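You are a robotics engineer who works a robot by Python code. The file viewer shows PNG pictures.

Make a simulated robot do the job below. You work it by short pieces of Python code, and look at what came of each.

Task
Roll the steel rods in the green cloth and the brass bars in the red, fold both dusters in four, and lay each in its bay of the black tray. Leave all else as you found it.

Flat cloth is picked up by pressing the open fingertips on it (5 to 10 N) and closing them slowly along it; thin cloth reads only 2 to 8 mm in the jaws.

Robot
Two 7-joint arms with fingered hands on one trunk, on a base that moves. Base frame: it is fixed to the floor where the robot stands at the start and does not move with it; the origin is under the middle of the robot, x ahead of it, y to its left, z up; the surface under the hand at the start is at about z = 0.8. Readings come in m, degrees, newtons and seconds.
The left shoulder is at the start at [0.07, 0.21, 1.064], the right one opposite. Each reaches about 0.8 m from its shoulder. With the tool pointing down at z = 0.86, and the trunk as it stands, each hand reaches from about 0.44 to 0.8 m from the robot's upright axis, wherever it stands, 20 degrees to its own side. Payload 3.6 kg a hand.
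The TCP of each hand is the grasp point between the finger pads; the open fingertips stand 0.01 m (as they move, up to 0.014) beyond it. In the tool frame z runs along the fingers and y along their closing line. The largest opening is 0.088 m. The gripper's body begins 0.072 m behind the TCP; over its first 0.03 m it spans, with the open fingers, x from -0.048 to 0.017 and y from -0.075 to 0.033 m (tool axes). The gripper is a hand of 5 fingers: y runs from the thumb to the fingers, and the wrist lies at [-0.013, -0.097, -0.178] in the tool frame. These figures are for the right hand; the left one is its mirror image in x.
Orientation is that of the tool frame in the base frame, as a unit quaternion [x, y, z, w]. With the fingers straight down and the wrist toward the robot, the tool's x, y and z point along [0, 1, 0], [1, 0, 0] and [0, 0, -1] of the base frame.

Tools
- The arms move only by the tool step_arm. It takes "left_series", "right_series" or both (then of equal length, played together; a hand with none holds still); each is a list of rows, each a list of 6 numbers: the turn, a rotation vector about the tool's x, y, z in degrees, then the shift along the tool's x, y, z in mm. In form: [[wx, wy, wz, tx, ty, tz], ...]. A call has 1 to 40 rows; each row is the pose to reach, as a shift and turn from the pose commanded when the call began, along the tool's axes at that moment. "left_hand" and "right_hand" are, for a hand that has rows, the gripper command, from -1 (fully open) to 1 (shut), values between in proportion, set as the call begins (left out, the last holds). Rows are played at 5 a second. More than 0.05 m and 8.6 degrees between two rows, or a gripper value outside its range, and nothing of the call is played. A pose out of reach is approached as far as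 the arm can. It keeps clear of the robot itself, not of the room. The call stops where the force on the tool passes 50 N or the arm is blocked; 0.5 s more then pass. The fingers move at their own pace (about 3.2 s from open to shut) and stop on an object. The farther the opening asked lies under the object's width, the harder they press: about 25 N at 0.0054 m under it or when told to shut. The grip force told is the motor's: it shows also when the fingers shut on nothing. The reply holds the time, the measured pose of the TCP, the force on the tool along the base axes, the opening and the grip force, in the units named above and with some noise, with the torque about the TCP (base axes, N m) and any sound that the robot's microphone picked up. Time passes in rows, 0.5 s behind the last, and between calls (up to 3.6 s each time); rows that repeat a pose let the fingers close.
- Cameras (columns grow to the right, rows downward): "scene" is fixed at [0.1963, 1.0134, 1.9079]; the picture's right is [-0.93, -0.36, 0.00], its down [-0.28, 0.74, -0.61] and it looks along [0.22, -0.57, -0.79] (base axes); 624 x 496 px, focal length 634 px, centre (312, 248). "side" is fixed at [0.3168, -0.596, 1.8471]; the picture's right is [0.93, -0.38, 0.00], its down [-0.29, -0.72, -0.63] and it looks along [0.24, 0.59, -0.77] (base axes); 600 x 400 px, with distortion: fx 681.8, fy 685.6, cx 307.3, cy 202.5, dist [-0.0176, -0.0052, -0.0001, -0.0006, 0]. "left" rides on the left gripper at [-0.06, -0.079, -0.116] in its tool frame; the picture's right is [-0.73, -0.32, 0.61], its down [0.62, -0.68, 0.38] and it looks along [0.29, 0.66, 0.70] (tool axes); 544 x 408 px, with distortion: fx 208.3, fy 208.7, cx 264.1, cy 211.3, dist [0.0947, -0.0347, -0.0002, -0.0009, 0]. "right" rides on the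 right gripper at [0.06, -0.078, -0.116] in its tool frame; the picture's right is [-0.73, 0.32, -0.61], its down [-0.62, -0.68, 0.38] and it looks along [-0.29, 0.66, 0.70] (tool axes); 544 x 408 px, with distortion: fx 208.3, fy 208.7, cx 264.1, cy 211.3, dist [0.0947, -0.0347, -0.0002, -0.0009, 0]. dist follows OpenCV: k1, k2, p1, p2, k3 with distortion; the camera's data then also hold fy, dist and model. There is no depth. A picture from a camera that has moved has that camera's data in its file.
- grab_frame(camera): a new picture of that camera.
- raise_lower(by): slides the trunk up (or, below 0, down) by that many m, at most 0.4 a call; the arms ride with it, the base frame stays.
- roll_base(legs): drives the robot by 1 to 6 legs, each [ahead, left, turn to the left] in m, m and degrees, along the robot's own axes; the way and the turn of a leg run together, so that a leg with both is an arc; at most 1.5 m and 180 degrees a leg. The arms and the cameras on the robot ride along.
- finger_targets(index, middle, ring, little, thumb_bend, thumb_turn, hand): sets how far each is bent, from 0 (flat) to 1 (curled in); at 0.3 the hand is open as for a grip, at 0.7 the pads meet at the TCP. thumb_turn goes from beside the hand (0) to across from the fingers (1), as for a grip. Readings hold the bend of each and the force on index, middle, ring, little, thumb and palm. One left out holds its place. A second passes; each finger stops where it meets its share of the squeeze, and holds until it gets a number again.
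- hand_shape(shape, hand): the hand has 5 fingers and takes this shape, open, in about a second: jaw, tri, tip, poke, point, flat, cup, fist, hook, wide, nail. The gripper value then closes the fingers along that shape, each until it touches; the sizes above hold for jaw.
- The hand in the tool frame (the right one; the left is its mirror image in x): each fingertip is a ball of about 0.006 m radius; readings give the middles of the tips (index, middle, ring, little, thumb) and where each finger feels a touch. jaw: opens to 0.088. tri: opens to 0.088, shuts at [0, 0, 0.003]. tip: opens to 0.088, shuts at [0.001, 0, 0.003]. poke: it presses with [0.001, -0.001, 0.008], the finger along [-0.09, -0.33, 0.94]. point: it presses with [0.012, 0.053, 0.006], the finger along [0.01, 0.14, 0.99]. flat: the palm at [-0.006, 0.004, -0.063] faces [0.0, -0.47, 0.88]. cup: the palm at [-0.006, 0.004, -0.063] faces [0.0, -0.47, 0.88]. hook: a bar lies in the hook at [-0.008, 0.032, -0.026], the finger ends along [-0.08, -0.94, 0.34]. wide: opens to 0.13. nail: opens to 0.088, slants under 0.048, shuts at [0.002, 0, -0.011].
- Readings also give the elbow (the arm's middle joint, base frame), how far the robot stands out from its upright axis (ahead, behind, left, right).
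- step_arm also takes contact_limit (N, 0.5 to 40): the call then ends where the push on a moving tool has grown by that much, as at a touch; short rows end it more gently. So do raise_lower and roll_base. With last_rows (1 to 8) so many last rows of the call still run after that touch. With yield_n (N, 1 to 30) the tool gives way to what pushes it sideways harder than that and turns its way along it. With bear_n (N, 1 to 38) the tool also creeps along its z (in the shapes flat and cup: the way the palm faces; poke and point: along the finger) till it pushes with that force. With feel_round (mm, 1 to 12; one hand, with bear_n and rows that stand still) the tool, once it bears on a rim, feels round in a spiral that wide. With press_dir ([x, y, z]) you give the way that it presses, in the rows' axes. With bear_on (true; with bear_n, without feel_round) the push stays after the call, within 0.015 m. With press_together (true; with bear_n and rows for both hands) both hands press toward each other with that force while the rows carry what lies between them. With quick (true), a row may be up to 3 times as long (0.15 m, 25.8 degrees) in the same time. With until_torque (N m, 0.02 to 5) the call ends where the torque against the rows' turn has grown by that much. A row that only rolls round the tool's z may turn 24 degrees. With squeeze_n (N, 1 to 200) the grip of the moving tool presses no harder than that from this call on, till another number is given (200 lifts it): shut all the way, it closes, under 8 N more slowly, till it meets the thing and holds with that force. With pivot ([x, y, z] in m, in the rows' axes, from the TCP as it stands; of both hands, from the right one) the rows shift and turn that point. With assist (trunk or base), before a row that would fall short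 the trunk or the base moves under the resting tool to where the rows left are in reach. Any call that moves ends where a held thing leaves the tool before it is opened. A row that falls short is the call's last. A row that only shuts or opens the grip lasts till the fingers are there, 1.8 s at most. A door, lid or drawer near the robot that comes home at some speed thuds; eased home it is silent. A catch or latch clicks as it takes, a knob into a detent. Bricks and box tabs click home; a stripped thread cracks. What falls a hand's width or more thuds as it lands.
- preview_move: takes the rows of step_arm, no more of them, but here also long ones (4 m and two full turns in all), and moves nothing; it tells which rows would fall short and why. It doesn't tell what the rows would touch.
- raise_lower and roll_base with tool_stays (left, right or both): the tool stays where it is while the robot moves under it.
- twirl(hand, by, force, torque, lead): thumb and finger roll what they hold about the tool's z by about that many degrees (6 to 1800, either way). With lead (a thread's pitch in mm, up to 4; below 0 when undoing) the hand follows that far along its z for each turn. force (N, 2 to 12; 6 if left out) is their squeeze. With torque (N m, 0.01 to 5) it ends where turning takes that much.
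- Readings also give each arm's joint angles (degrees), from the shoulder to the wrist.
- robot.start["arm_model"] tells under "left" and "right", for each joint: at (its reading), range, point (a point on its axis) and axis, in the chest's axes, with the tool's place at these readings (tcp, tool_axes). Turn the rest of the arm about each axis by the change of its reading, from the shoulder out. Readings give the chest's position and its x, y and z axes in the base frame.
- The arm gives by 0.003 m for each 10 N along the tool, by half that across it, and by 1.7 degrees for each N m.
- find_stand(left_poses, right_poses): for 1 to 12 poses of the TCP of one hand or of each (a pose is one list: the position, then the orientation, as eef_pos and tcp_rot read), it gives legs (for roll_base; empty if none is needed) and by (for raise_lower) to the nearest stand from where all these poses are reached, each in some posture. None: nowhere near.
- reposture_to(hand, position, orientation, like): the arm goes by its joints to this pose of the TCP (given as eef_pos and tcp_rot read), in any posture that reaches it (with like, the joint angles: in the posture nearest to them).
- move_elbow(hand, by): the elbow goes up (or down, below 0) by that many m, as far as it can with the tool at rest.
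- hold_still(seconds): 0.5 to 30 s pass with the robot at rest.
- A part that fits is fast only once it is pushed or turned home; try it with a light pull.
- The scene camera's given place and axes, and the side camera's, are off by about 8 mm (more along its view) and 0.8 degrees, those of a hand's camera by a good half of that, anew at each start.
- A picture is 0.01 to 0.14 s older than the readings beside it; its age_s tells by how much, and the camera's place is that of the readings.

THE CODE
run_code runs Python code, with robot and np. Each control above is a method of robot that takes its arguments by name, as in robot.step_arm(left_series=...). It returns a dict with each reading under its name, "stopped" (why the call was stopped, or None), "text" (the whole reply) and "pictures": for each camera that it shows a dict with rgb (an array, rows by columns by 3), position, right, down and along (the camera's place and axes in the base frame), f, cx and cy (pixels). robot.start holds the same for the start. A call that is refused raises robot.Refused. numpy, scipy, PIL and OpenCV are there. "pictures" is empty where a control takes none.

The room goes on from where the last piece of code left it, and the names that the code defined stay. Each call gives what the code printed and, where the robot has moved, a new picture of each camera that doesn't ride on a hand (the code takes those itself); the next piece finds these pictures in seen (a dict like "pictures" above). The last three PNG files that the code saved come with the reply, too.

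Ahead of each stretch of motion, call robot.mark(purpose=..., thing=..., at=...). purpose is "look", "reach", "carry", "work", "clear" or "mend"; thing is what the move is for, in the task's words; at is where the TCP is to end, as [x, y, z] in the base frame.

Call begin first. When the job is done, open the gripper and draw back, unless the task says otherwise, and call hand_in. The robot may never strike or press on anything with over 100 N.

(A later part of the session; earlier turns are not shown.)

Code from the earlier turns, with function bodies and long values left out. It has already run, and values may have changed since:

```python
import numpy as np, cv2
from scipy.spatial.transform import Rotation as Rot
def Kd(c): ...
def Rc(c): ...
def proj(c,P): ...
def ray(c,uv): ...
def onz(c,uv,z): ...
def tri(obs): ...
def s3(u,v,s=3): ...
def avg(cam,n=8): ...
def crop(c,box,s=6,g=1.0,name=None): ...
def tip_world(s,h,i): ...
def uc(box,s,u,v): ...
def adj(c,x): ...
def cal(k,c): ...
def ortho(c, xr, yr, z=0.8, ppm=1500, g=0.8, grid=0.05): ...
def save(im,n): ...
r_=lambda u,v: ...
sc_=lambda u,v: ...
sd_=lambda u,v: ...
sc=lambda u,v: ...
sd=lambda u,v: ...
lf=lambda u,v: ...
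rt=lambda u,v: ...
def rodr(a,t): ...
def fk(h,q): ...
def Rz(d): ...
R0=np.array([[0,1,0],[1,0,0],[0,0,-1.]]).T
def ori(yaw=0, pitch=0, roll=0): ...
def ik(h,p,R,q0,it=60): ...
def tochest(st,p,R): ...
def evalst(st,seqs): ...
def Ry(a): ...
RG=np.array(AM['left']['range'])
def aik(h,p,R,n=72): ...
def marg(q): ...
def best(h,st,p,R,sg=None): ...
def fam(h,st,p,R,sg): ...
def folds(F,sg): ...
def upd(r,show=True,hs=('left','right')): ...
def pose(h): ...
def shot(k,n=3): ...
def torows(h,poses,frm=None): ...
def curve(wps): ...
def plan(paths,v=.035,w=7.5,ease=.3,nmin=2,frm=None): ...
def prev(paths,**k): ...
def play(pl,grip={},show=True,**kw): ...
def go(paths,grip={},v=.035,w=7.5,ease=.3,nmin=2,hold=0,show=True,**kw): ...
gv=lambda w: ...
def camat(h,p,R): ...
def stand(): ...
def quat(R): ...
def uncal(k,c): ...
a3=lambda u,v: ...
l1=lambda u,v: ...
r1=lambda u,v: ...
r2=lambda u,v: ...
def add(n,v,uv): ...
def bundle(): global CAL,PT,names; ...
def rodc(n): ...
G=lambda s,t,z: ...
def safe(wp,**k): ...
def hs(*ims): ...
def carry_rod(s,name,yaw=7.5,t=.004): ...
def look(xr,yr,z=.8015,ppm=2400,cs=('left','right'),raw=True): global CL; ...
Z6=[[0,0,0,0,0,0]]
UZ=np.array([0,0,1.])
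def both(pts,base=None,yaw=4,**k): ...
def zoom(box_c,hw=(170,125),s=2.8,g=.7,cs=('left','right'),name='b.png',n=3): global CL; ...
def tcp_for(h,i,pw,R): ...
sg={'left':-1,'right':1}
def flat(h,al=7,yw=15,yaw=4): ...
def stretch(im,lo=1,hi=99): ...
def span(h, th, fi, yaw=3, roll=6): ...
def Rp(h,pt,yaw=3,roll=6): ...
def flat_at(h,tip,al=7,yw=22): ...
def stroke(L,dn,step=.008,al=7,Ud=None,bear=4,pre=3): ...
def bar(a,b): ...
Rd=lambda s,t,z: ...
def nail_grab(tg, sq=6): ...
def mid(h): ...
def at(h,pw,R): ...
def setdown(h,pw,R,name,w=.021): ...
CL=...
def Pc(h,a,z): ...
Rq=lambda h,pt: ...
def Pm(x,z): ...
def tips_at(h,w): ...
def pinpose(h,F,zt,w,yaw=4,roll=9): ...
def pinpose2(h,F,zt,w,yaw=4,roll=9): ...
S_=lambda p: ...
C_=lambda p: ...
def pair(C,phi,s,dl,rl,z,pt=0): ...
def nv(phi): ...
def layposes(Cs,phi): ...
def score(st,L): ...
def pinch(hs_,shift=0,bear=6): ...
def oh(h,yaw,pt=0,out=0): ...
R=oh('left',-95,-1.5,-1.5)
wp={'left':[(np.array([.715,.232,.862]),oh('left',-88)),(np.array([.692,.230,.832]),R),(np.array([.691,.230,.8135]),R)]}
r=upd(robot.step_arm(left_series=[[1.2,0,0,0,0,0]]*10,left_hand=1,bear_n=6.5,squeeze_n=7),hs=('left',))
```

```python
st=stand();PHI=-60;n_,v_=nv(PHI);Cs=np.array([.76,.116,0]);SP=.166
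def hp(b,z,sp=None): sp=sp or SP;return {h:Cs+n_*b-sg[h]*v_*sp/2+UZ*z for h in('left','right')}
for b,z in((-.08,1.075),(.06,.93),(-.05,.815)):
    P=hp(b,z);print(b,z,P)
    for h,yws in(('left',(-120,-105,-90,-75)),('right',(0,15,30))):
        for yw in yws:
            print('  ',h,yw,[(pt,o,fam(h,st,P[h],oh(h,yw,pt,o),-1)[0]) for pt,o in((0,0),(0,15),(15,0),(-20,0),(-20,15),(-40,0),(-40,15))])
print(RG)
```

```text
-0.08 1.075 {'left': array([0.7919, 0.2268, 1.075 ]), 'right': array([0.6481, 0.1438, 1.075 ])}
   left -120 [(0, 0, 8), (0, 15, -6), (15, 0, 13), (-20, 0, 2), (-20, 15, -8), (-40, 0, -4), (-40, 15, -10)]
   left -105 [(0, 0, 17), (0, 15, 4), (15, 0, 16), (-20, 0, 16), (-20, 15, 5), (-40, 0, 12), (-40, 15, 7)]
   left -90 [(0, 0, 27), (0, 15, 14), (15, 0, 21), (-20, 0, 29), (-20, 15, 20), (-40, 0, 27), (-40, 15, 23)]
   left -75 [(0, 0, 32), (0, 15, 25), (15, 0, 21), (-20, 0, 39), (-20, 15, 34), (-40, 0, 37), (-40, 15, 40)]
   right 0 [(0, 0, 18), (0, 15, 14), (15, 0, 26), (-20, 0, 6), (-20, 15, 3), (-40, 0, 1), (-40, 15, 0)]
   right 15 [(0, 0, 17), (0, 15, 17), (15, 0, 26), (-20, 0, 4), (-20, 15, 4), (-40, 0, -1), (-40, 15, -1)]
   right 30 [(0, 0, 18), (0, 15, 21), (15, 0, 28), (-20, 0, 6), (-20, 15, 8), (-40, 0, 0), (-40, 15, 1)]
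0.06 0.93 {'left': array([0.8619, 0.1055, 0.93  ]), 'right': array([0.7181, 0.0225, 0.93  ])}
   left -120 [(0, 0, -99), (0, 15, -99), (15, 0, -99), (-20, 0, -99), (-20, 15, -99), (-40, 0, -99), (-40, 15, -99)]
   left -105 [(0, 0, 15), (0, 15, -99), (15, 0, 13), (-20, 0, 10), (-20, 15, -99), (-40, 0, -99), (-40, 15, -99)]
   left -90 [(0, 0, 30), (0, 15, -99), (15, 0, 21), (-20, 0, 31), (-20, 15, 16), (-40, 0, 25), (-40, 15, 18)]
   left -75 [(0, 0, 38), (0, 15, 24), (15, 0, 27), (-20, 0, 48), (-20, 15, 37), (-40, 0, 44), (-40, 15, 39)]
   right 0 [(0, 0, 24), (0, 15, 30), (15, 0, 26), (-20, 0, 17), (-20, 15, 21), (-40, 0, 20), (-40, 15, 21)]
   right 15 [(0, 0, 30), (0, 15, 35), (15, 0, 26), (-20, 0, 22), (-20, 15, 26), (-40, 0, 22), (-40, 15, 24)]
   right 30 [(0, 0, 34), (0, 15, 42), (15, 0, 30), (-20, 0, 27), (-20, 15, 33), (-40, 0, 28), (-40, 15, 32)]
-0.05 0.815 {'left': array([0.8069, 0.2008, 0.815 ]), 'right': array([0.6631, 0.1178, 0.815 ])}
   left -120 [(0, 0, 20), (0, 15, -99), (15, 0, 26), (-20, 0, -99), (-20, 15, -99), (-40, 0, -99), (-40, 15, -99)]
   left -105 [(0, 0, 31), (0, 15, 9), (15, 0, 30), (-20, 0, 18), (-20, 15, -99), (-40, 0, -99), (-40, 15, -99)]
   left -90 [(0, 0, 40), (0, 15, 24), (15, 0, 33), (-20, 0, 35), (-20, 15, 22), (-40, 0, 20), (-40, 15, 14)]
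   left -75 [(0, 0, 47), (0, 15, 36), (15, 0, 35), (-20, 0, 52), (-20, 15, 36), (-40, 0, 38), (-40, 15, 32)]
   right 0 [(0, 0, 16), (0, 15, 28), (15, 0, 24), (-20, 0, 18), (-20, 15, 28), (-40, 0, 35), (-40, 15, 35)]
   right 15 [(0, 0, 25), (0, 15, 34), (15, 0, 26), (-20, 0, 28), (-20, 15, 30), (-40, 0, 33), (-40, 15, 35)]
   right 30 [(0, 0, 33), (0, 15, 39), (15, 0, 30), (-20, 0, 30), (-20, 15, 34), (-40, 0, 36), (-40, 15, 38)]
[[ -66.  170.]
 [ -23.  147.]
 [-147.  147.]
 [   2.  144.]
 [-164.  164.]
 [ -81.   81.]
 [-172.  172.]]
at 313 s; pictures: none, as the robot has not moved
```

```python
pL,RL=pose('left');pR,RR=pose('right')
H=hp(-.08,1.075,.162)
def between(u,z,sp):
    c0=(pL+pR)/2;c1_=(H['left']+H['right'])/2;c=c0+(c1_-c0)*u
    a0=np.degrees(np.arctan2(*(pL-pR)[1::-1]));a=a0+(30-a0)*u;d=Rz(a)@[1,0,0]*sp/2
    return np.r_[(c+d)[:2],z],np.r_[(c-d)[:2],z]
wp={'left':[(pL+[0,-.001,.014],RL)],'right':[(pR+[0,0,.004],RR)]}
for u,z,sp in((.15,.88,.158),(.55,.98,.159),(1,1.075,.162)):
    a,b=between(u,z,sp);wp['left'].append((a,oh('left',-93,0)));wp['right'].append((b,oh('right',22,10)))
if safe(wp,v=.03):
    robot.mark(purpose='work',thing='spread the yellow duster',at=list(H['left']))
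    r=go(wp,grip={'left':1,'right':1},v=.03,squeeze_n=11,hold=2)
    c1=shot('scene');c2=shot('side');cl=shot('left');cr=shot('right')
    save(hs(crop(cl,(0,0,544,408),1.75,.75),crop(cr,(0,0,544,408),1.75,.75)),'b.png')
    m=proj(c2,np.array([.72,.185,.94]))[0].astype(int);m1=proj(c1,np.array([.72,.185,.94]))[0].astype(int)
    save(hs(crop(c2,(m[0]-100,max(0,m[1]-100),m[0]+100,m[1]+100),4.5,.8),crop(c1,(m1[0]-100,m1[1]-100,m1[0]+100,m1[1]+100),4.5,.8)),'a.png')
```

```text
t 316.3 stopped: None
  left [0.7905 0.2261 1.0726] ypr [-93.   -0.1  -0.1] F [0.0, 0.0, -0.5] w 0.0 g 11.3 [0.0, 0.0, 0.0, 0.0, 0.0, 0.1] q [106.2, 47.0, -104.2, 92.8, 125.4, -58.3, -43.6]
  right [0.65   0.1457 1.0741] ypr [21.8 10.  -0.1] F [-0.8, 0.5, -0.5] w 0.0 g 11.0 [0.1, 0.0, 0.0, 0.1, 0.0, 0.0] q [109.7, 24.6, -97.2, 119.4, 81.8, -69.2, 63.8]
at 317 s; pictures: scene, side, b.png, a.png
```

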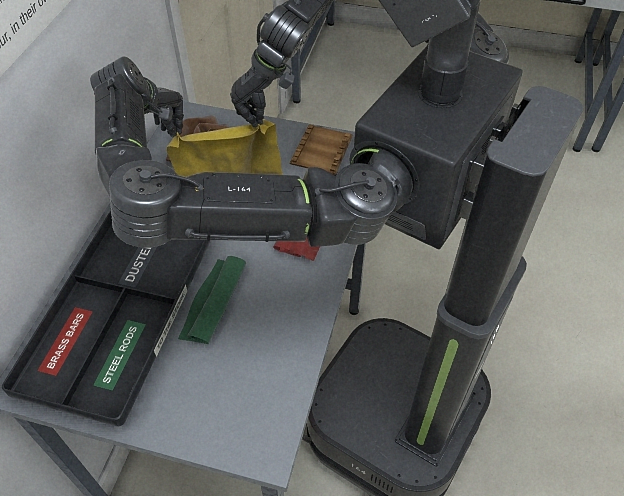

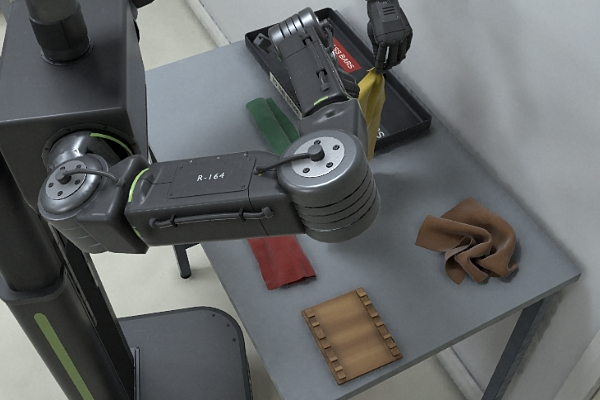

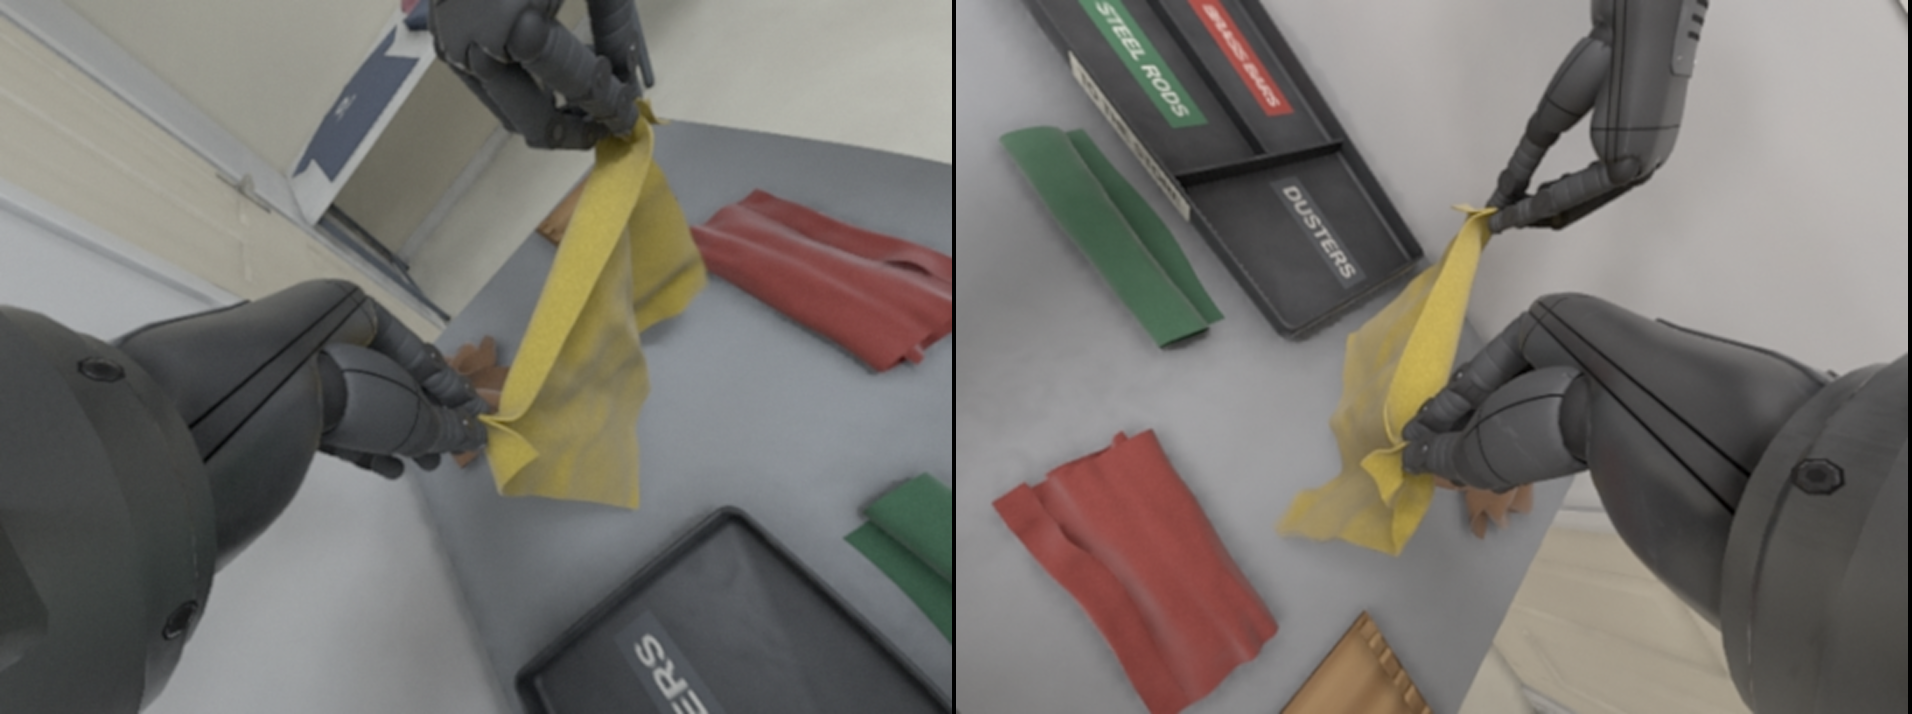

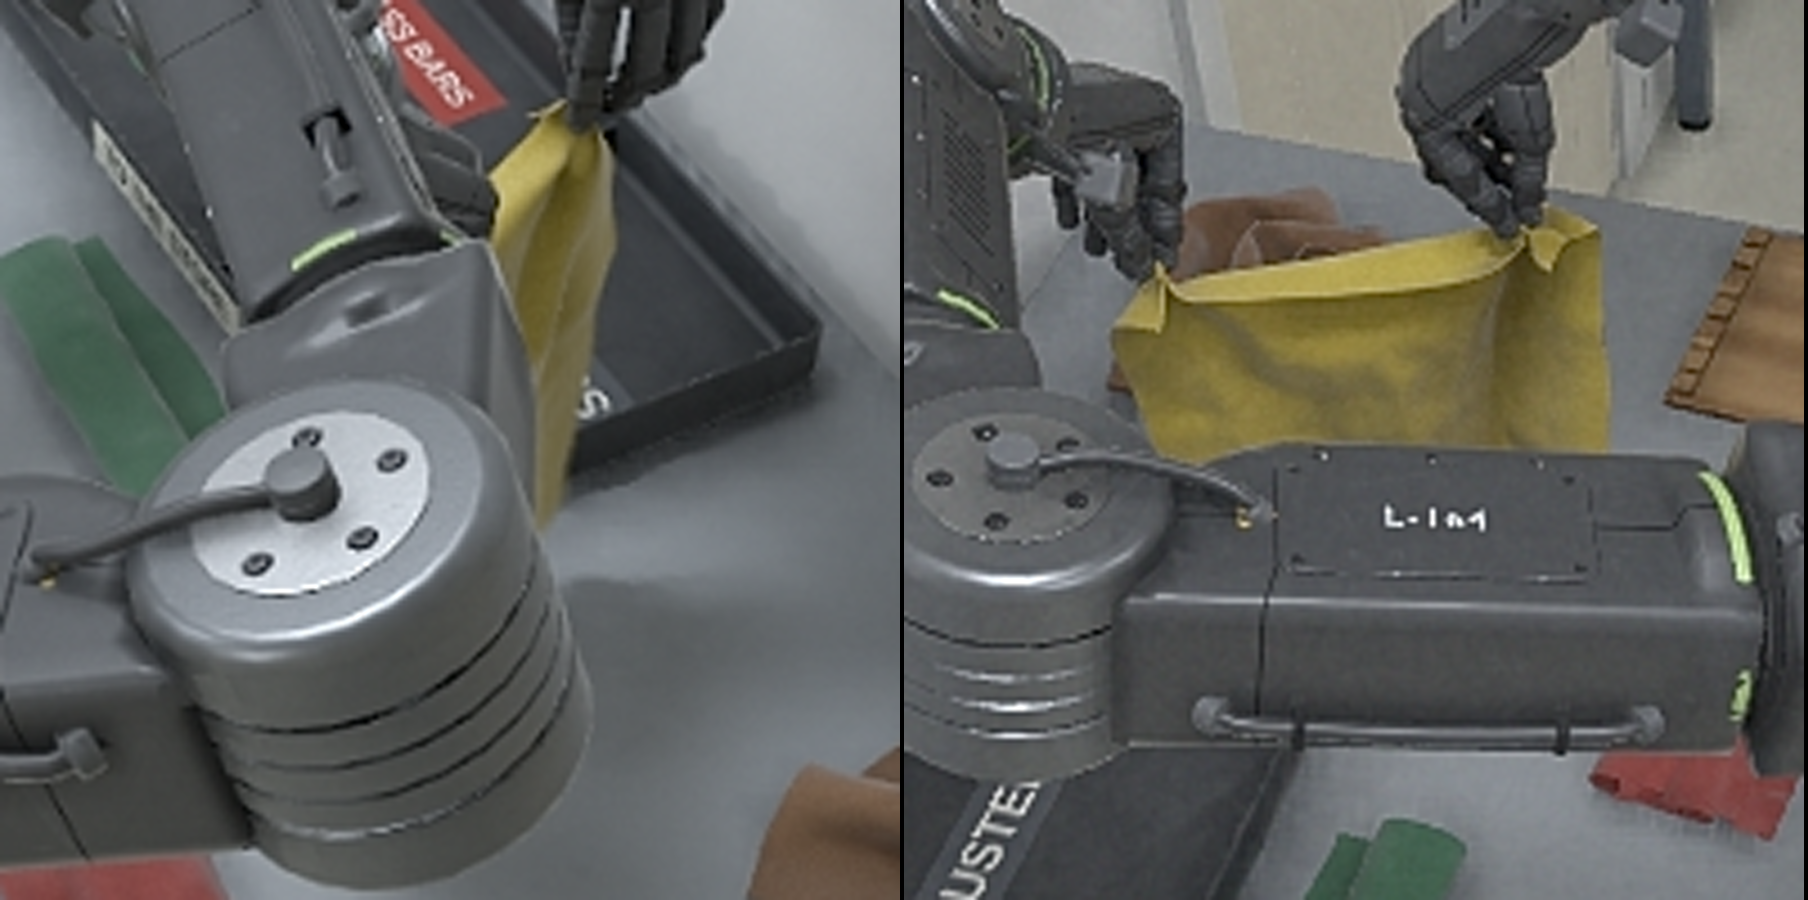

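```python
u=lambda p:(np.array(p)+.5)/1.75-.5
for nme,a,b in(('C',(640,507),(1345-956,340)),('D',(706,275),(1280-956,528))):
    P,e=tri([(cl,u(a)),(cr,u(b))]);print(nme,P,e,'b',(P-Cs)@n_,'v',(P-Cs)@v_)
```

```text
C [0.7888 0.2273 0.8152] [array([-0.1, -0. ]), array([-0.1, -0. ])] b -0.08197758960135355 v 0.08054348380583486
D [0.6163 0.1137 0.8674] [array([-3.9, -0.2]), array([-3.5, -0.8])] b -0.06985296278045589 v -0.12559849712614002
at 317 s; pictures: none, as the robot has not moved
```

```python
cl=shot('left',5);cr=shot('right',5)
d=ray(cr,u((1280-956,528)))[0];pts=np.array([cr['position']+d*(z-cr['position'][2])/d[2] for z in(.80,.82,.84,.86,.88,.90)]);print(pts,proj(cl,pts)*1.75)
b1=(260,40,430,310);b2=(150,100,320,340)
im=crop(cl,b1,3.6,.9)
for q in proj(cl,pts): cv2.circle(im,(int((q[0]-b1[0]+.5)*3.6),int((q[1]-b1[1]+.5)*3.6)),3,(255,0,0),1)
save(hs(im,crop(cr,b2,4,.9)),'a.png')
```

```text
[[0.629  0.0952 0.8   ]
 [0.6261 0.0995 0.82  ]
 [0.6232 0.1038 0.84  ]
 [0.6204 0.1081 0.86  ]
 [0.6175 0.1124 0.88  ]
 [0.6147 0.1167 0.9   ]] [[683.9707 310.6415]
 [686.0399 301.144 ]
 [688.3329 290.6933]
 [690.8865 279.1359]
 [693.7462 266.2836]
 [696.9672 251.9029]]
at 319 s; pictures: a.png
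```

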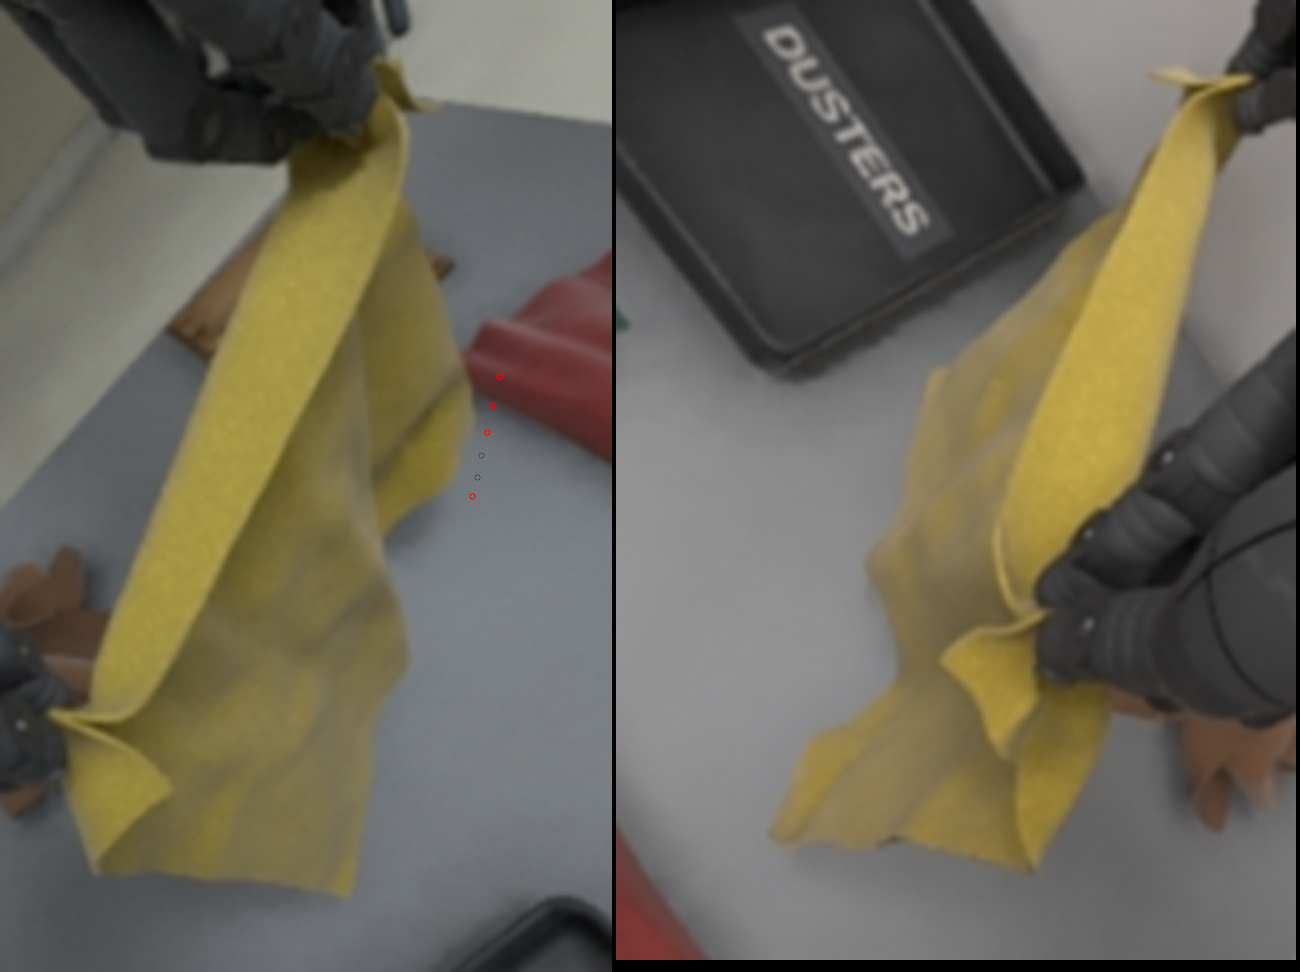

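```python
Cs=np.array([.76,.116,0])+v_*.012
wp={'left':[],'right':[]}
for b,z,pt in((-.092,1.062,10),(-.072,1.036,10),(-.005,1.027,8),(.032,.995,6),(.062,.948,4)):
    P=hp(b,z,.168);wp['left'].append((P['left'],oh('left',-90,0)));wp['right'].append((P['right'],oh('right',24,pt)))
def cams(xr=(.58,.94),yr=(-.04,.30),z=.803,ppm=1900,cs=('left','right','scene')):
    global CL
    CL={k:shot(k) for k in set(cs)|{'left','right'}}
    save(hs(*[ortho(CL[k],xr,yr,z=z,ppm=ppm,grid=.02) for k in cs]),'a.png')
    save(hs(*[crop(CL[k],(0,0,544,408),1.75,.75) for k in('left','right')]),'b.png')
if safe(wp,v=.018):
    robot.mark(purpose='work',thing='fold the yellow duster',at=list(wp['left'][-1][0]))
    r=go(wp,v=.018)
    cams()
```

```text
t 323.8 stopped: None
  left [0.8746 0.1106 0.9473] ypr [-89.7   0.3  -0.2] F [-0.5, 0.1, 0.9] w 0.0 g 11.1 [0.0, 0.1, 0.0, 0.0, 0.1, 0.0] q [87.7, 17.3, -102.8, 51.7, 127.0, -53.6, -55.8]
  right [0.7294 0.0269 0.9486] ypr [24.4  4.   0. ] F [-0.4, 0.7, -0.2] w 0.0 g 11.2 [0.0, 0.0, 0.0, 0.0, 0.0, 0.0] q [93.5, 39.8, -106.9, 109.1, 64.9, -48.6, 43.1]
at 324 s; pictures: scene, side, a.png, b.png
```

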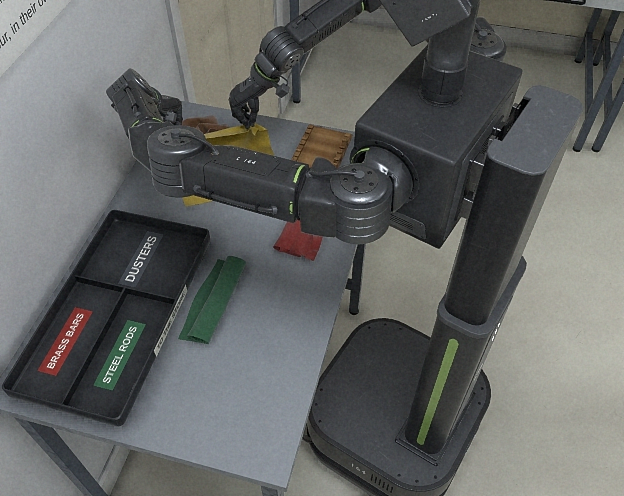

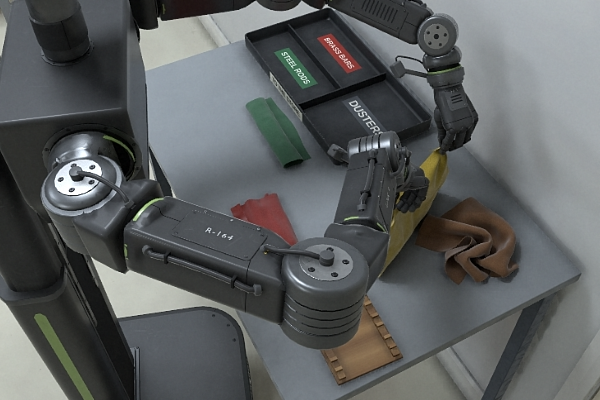

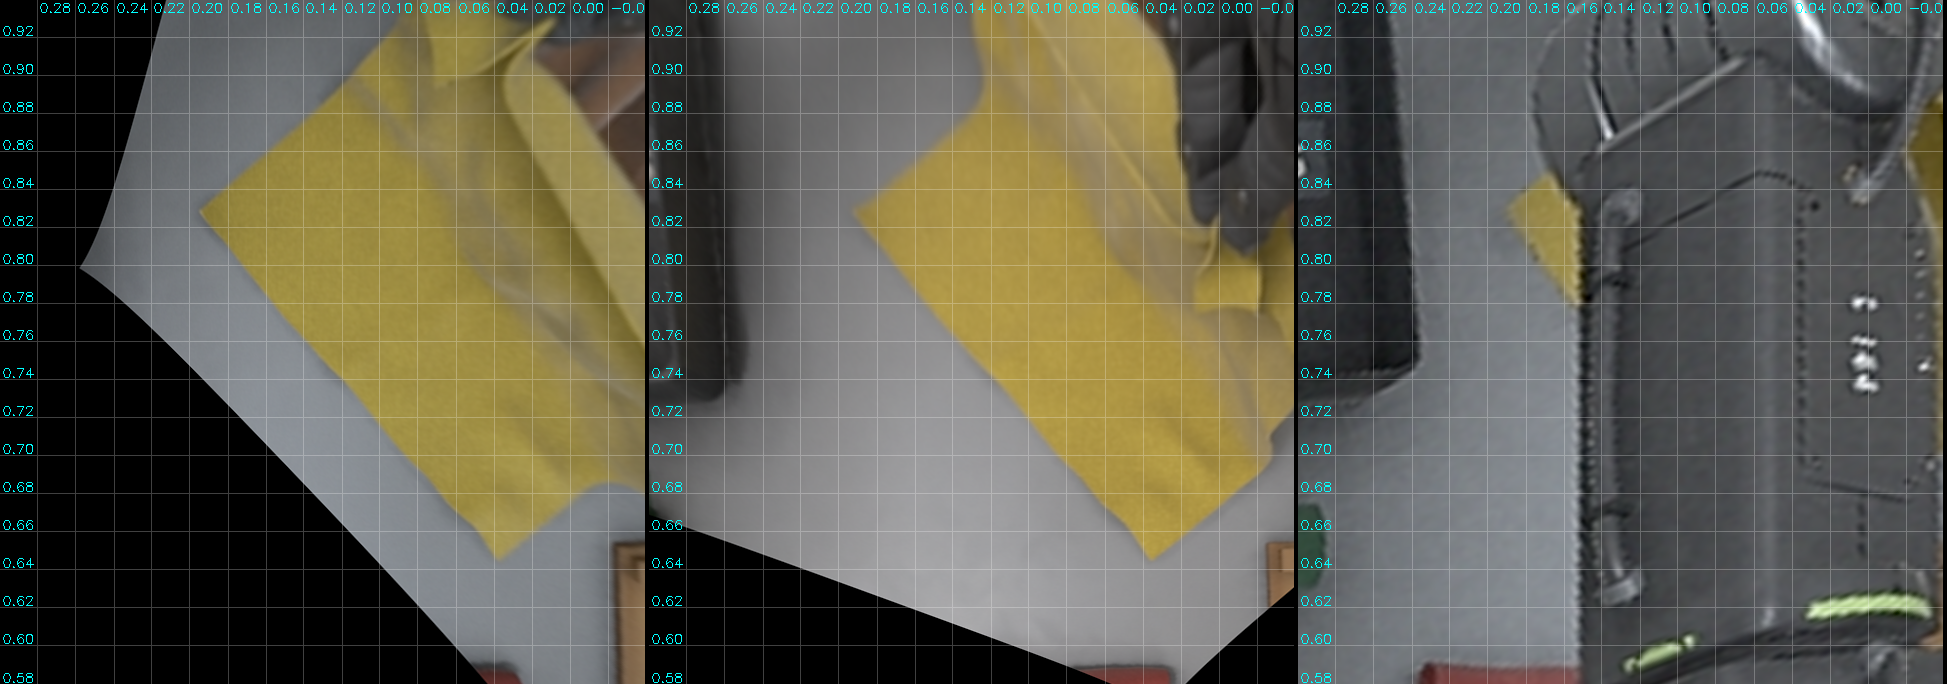

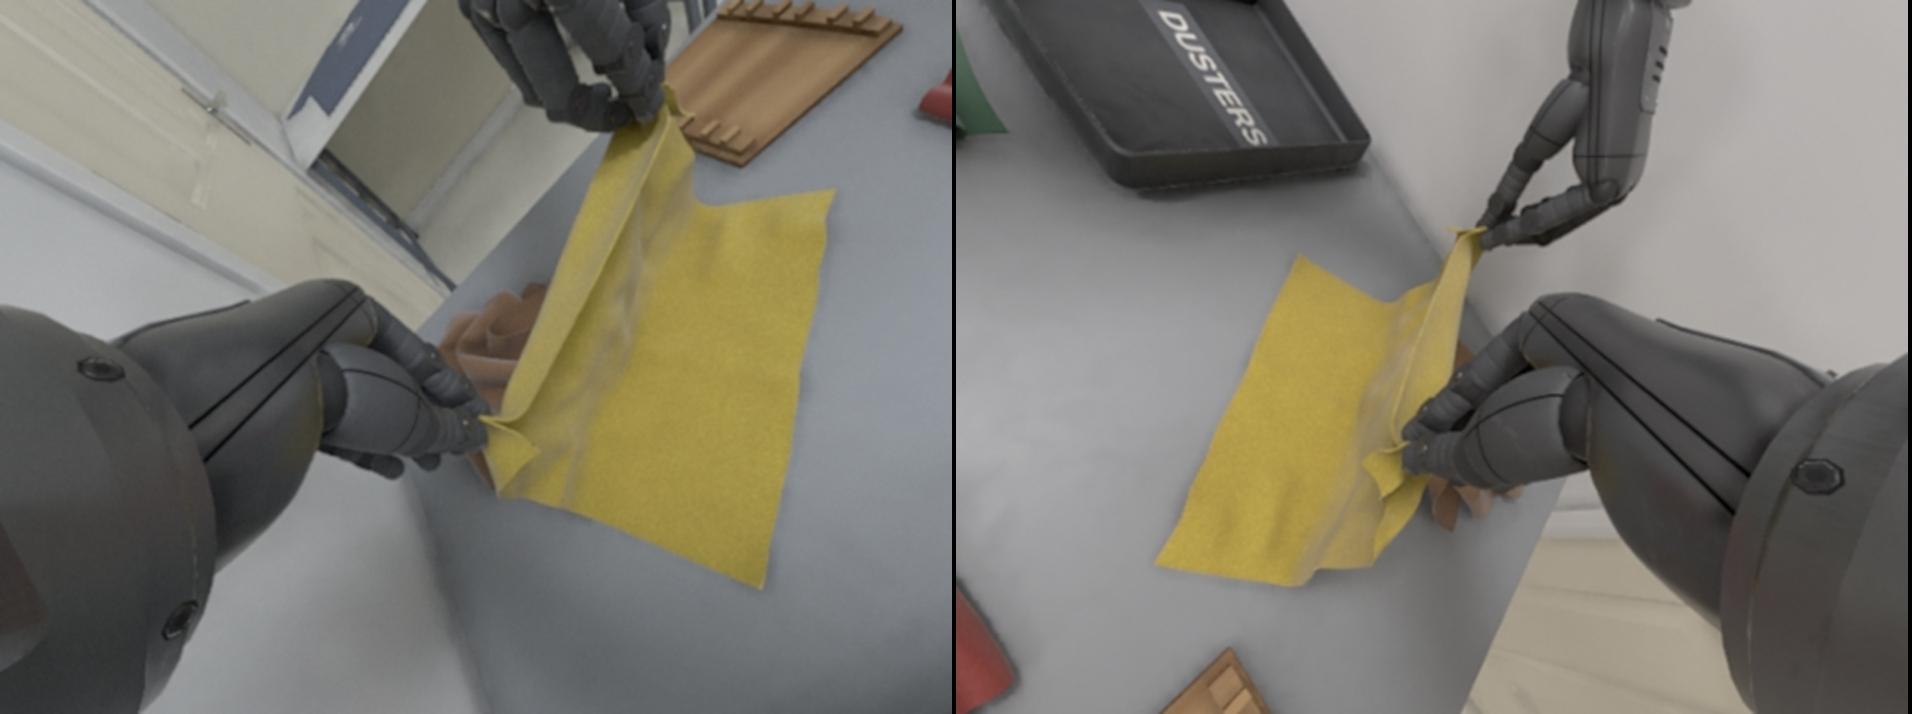

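```python
C_y=np.array([.829,.193,0]);D_y=np.array([.646,.037,0]);M=(C_y+D_y)/2;PHI=np.degrees(np.arctan2(*(C_y-D_y)[1::-1]))-90;n_,v_=nv(PHI);print(PHI,M)
def hq(b,z,sp=.167,dv=0): return {h:M+n_*b+v_*dv-sg[h]*v_*sp/2+UZ*z for h in('left','right')}
wp={'left':[],'right':[]}
for b,z,dv,yl,yr in((.072,.922,.010,-93,27),(.046,.896,.004,-98,31),(.021,.862,0,-103,35),(.009,.826,0,-106,38)):
    P=hq(b,z,dv=dv);wp['left'].append((P['left'],oh('left',yl,0)));wp['right'].append((P['right'],oh('right',yr,0)))
if safe(wp,v=.018):
    robot.mark(purpose='work',thing='fold the yellow duster',at=list(wp['left'][-1][0]))
    r=go(wp,v=.018)
    cams(xr=(.60,.94),yr=(-.08,.26),z=.806,cs=('left','right','side'))
```

```text
-49.55376797915862 [0.7375 0.115  0.    ]
t 326.6 stopped: None
  left [0.8071 0.1631 0.826 ] ypr [-106.2   -0.1    0.1] F [-0.5, 0.1, 0.7] w 0.0 g 11.0 [0.0, 0.1, 0.0, 0.1, 0.1, 0.0] q [74.3, 25.9, -101.4, 62.1, 124.7, -51.0, -75.7]
  right [0.6798 0.0543 0.8257] ypr [37.5 -0.1 -0.1] F [-0.8, 0.1, 0.1] w 0.0 g 10.9 [0.0, 0.1, 0.1, 0.1, 0.0, 0.0] q [76.4, 39.7, -111.3, 109.0, 41.4, -34.8, 43.6]
at 327 s; pictures: scene, side, a.png, b.png
```

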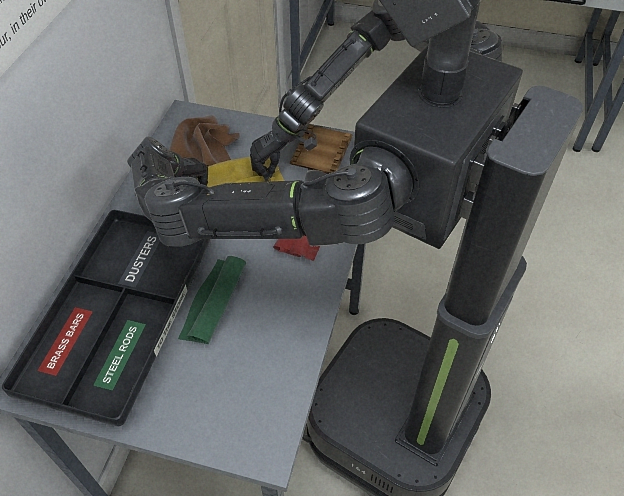

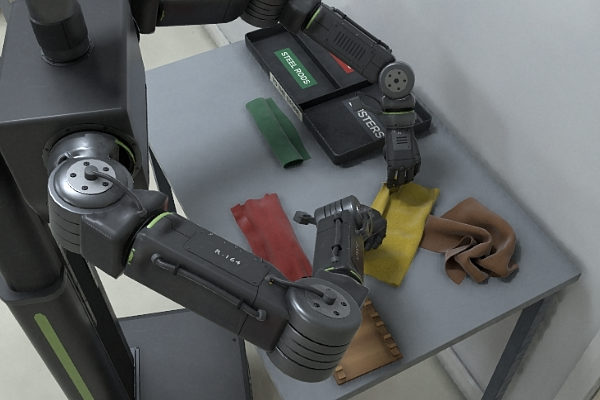

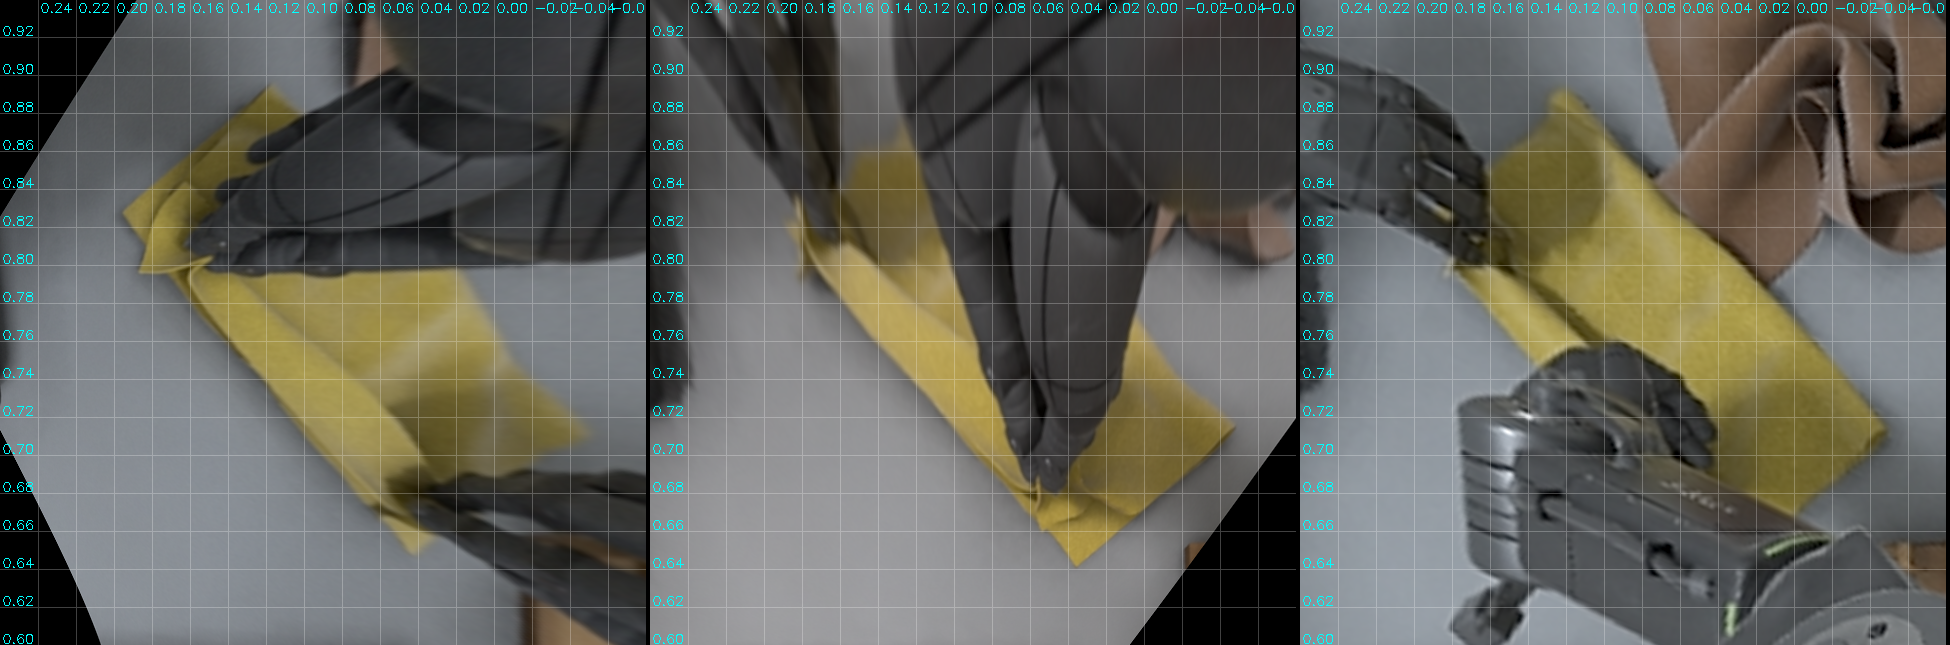

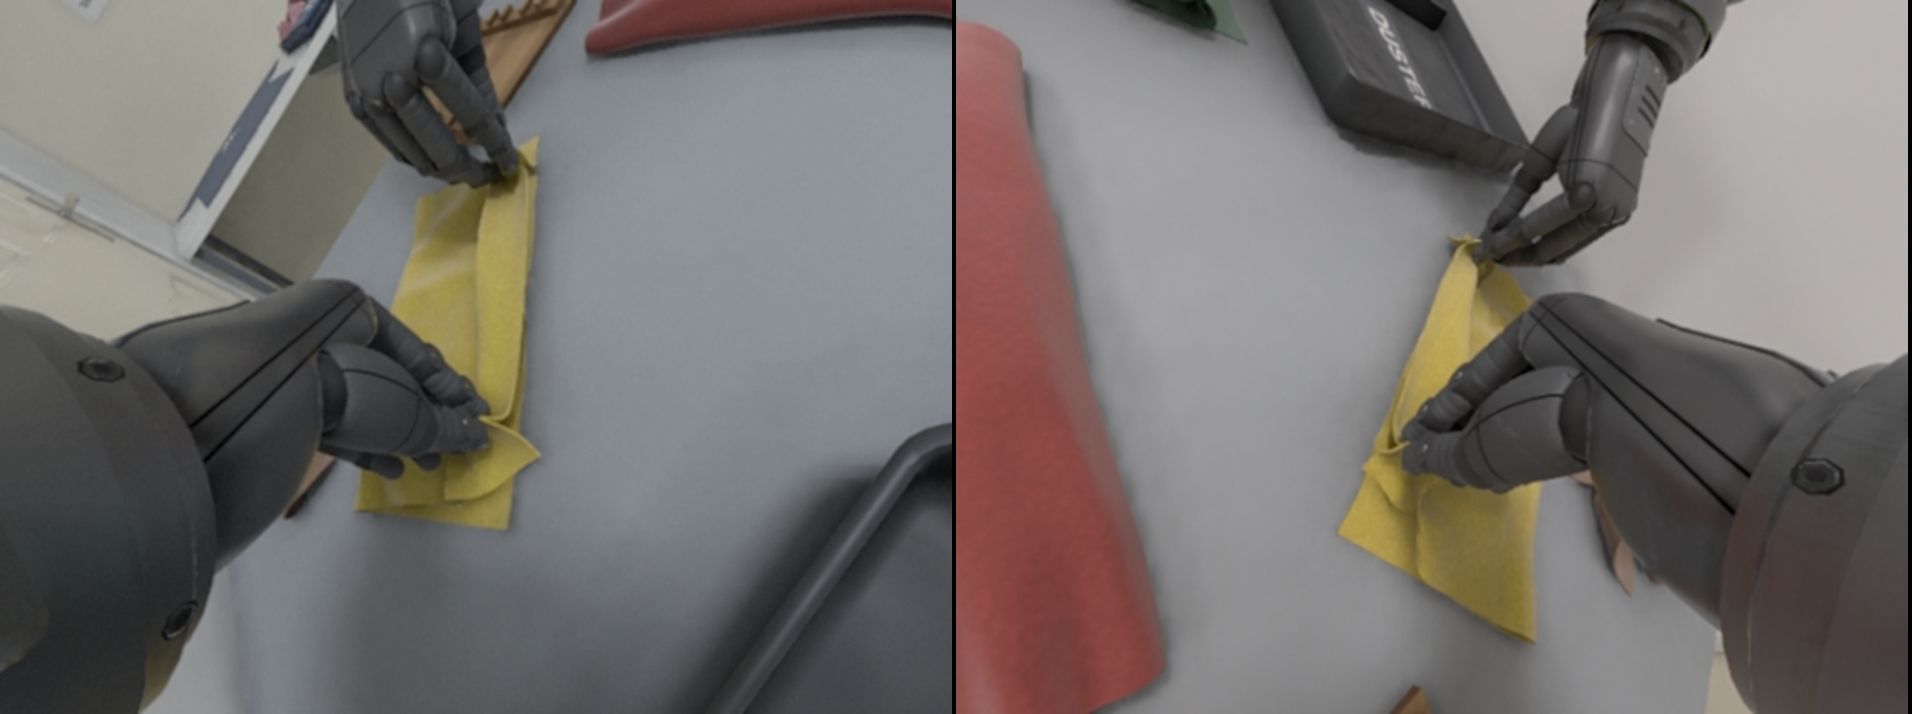

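```python
robot.mark(purpose='mend',thing='first fold of the yellow duster',at=list(hq(-.04,.824)['left']))
pl={h:[(pose(h)[0]+n_*.003-UZ*d,pose(h)[1]) for d in(.006,.0105,.0125)] for h in('left','right')}
r=play(pl)
pl={}
for h in('left','right'):
    p,R=pose(h);dz=float(np.clip((3-r[h+'_wrist_force'][2])*.0005,-.002,.002))
    pl[h]=[(p-n_*a-UZ*dz,R) for a in(.002,.008,.018,.029,.040,.048,.051)]
r=play(pl)
cams(xr=(.58,.92),yr=(-.06,.28),z=.805,cs=('left','right','side'))
```

```text
t 327.6 stopped: None
  left [0.8084 0.1605 0.8141] ypr [-106.2   -0.1    0. ] F [-0.7, -0.3, 1.2] w 0.0 g 11.1 [0.1, 0.0, 0.1, 0.0, 0.0, 0.0] q [73.5, 24.1, -102.4, 58.9, 126.6, -50.6, -78.2]
  right [0.6815 0.0523 0.8136] ypr [37.5 -0.1 -0.1] F [-0.3, 0.6, 1.1] w 0.0 g 10.5 [0.0, 0.0, 0.0, 0.1, 0.1, 0.1] q [74.8, 39.2, -111.3, 106.9, 40.4, -33.5, 43.3]
t 330.0 stopped: None
  left [0.7763 0.1996 0.8125] ypr [-106.2   -0.1    0.1] F [0.1, -0.3, 1.0] w 0.0 g 11.3 [0.1, 0.0, 0.0, 0.1, 0.0, 0.0] q [73.9, 34.4, -104.1, 74.2, 122.6, -45.8, -74.0]
  right [0.6483 0.0907 0.813 ] ypr [37.6  0.  -0.3] F [0.6, -0.8, 1.7] w 0.0 g 10.9 [0.1, 0.0, 0.1, 0.0, 0.1, 0.0] q [70.3, 37.3, -108.9, 113.5, 31.1, -41.7, 51.7]
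at 330 s; pictures: scene, side, a.png, b.png
```

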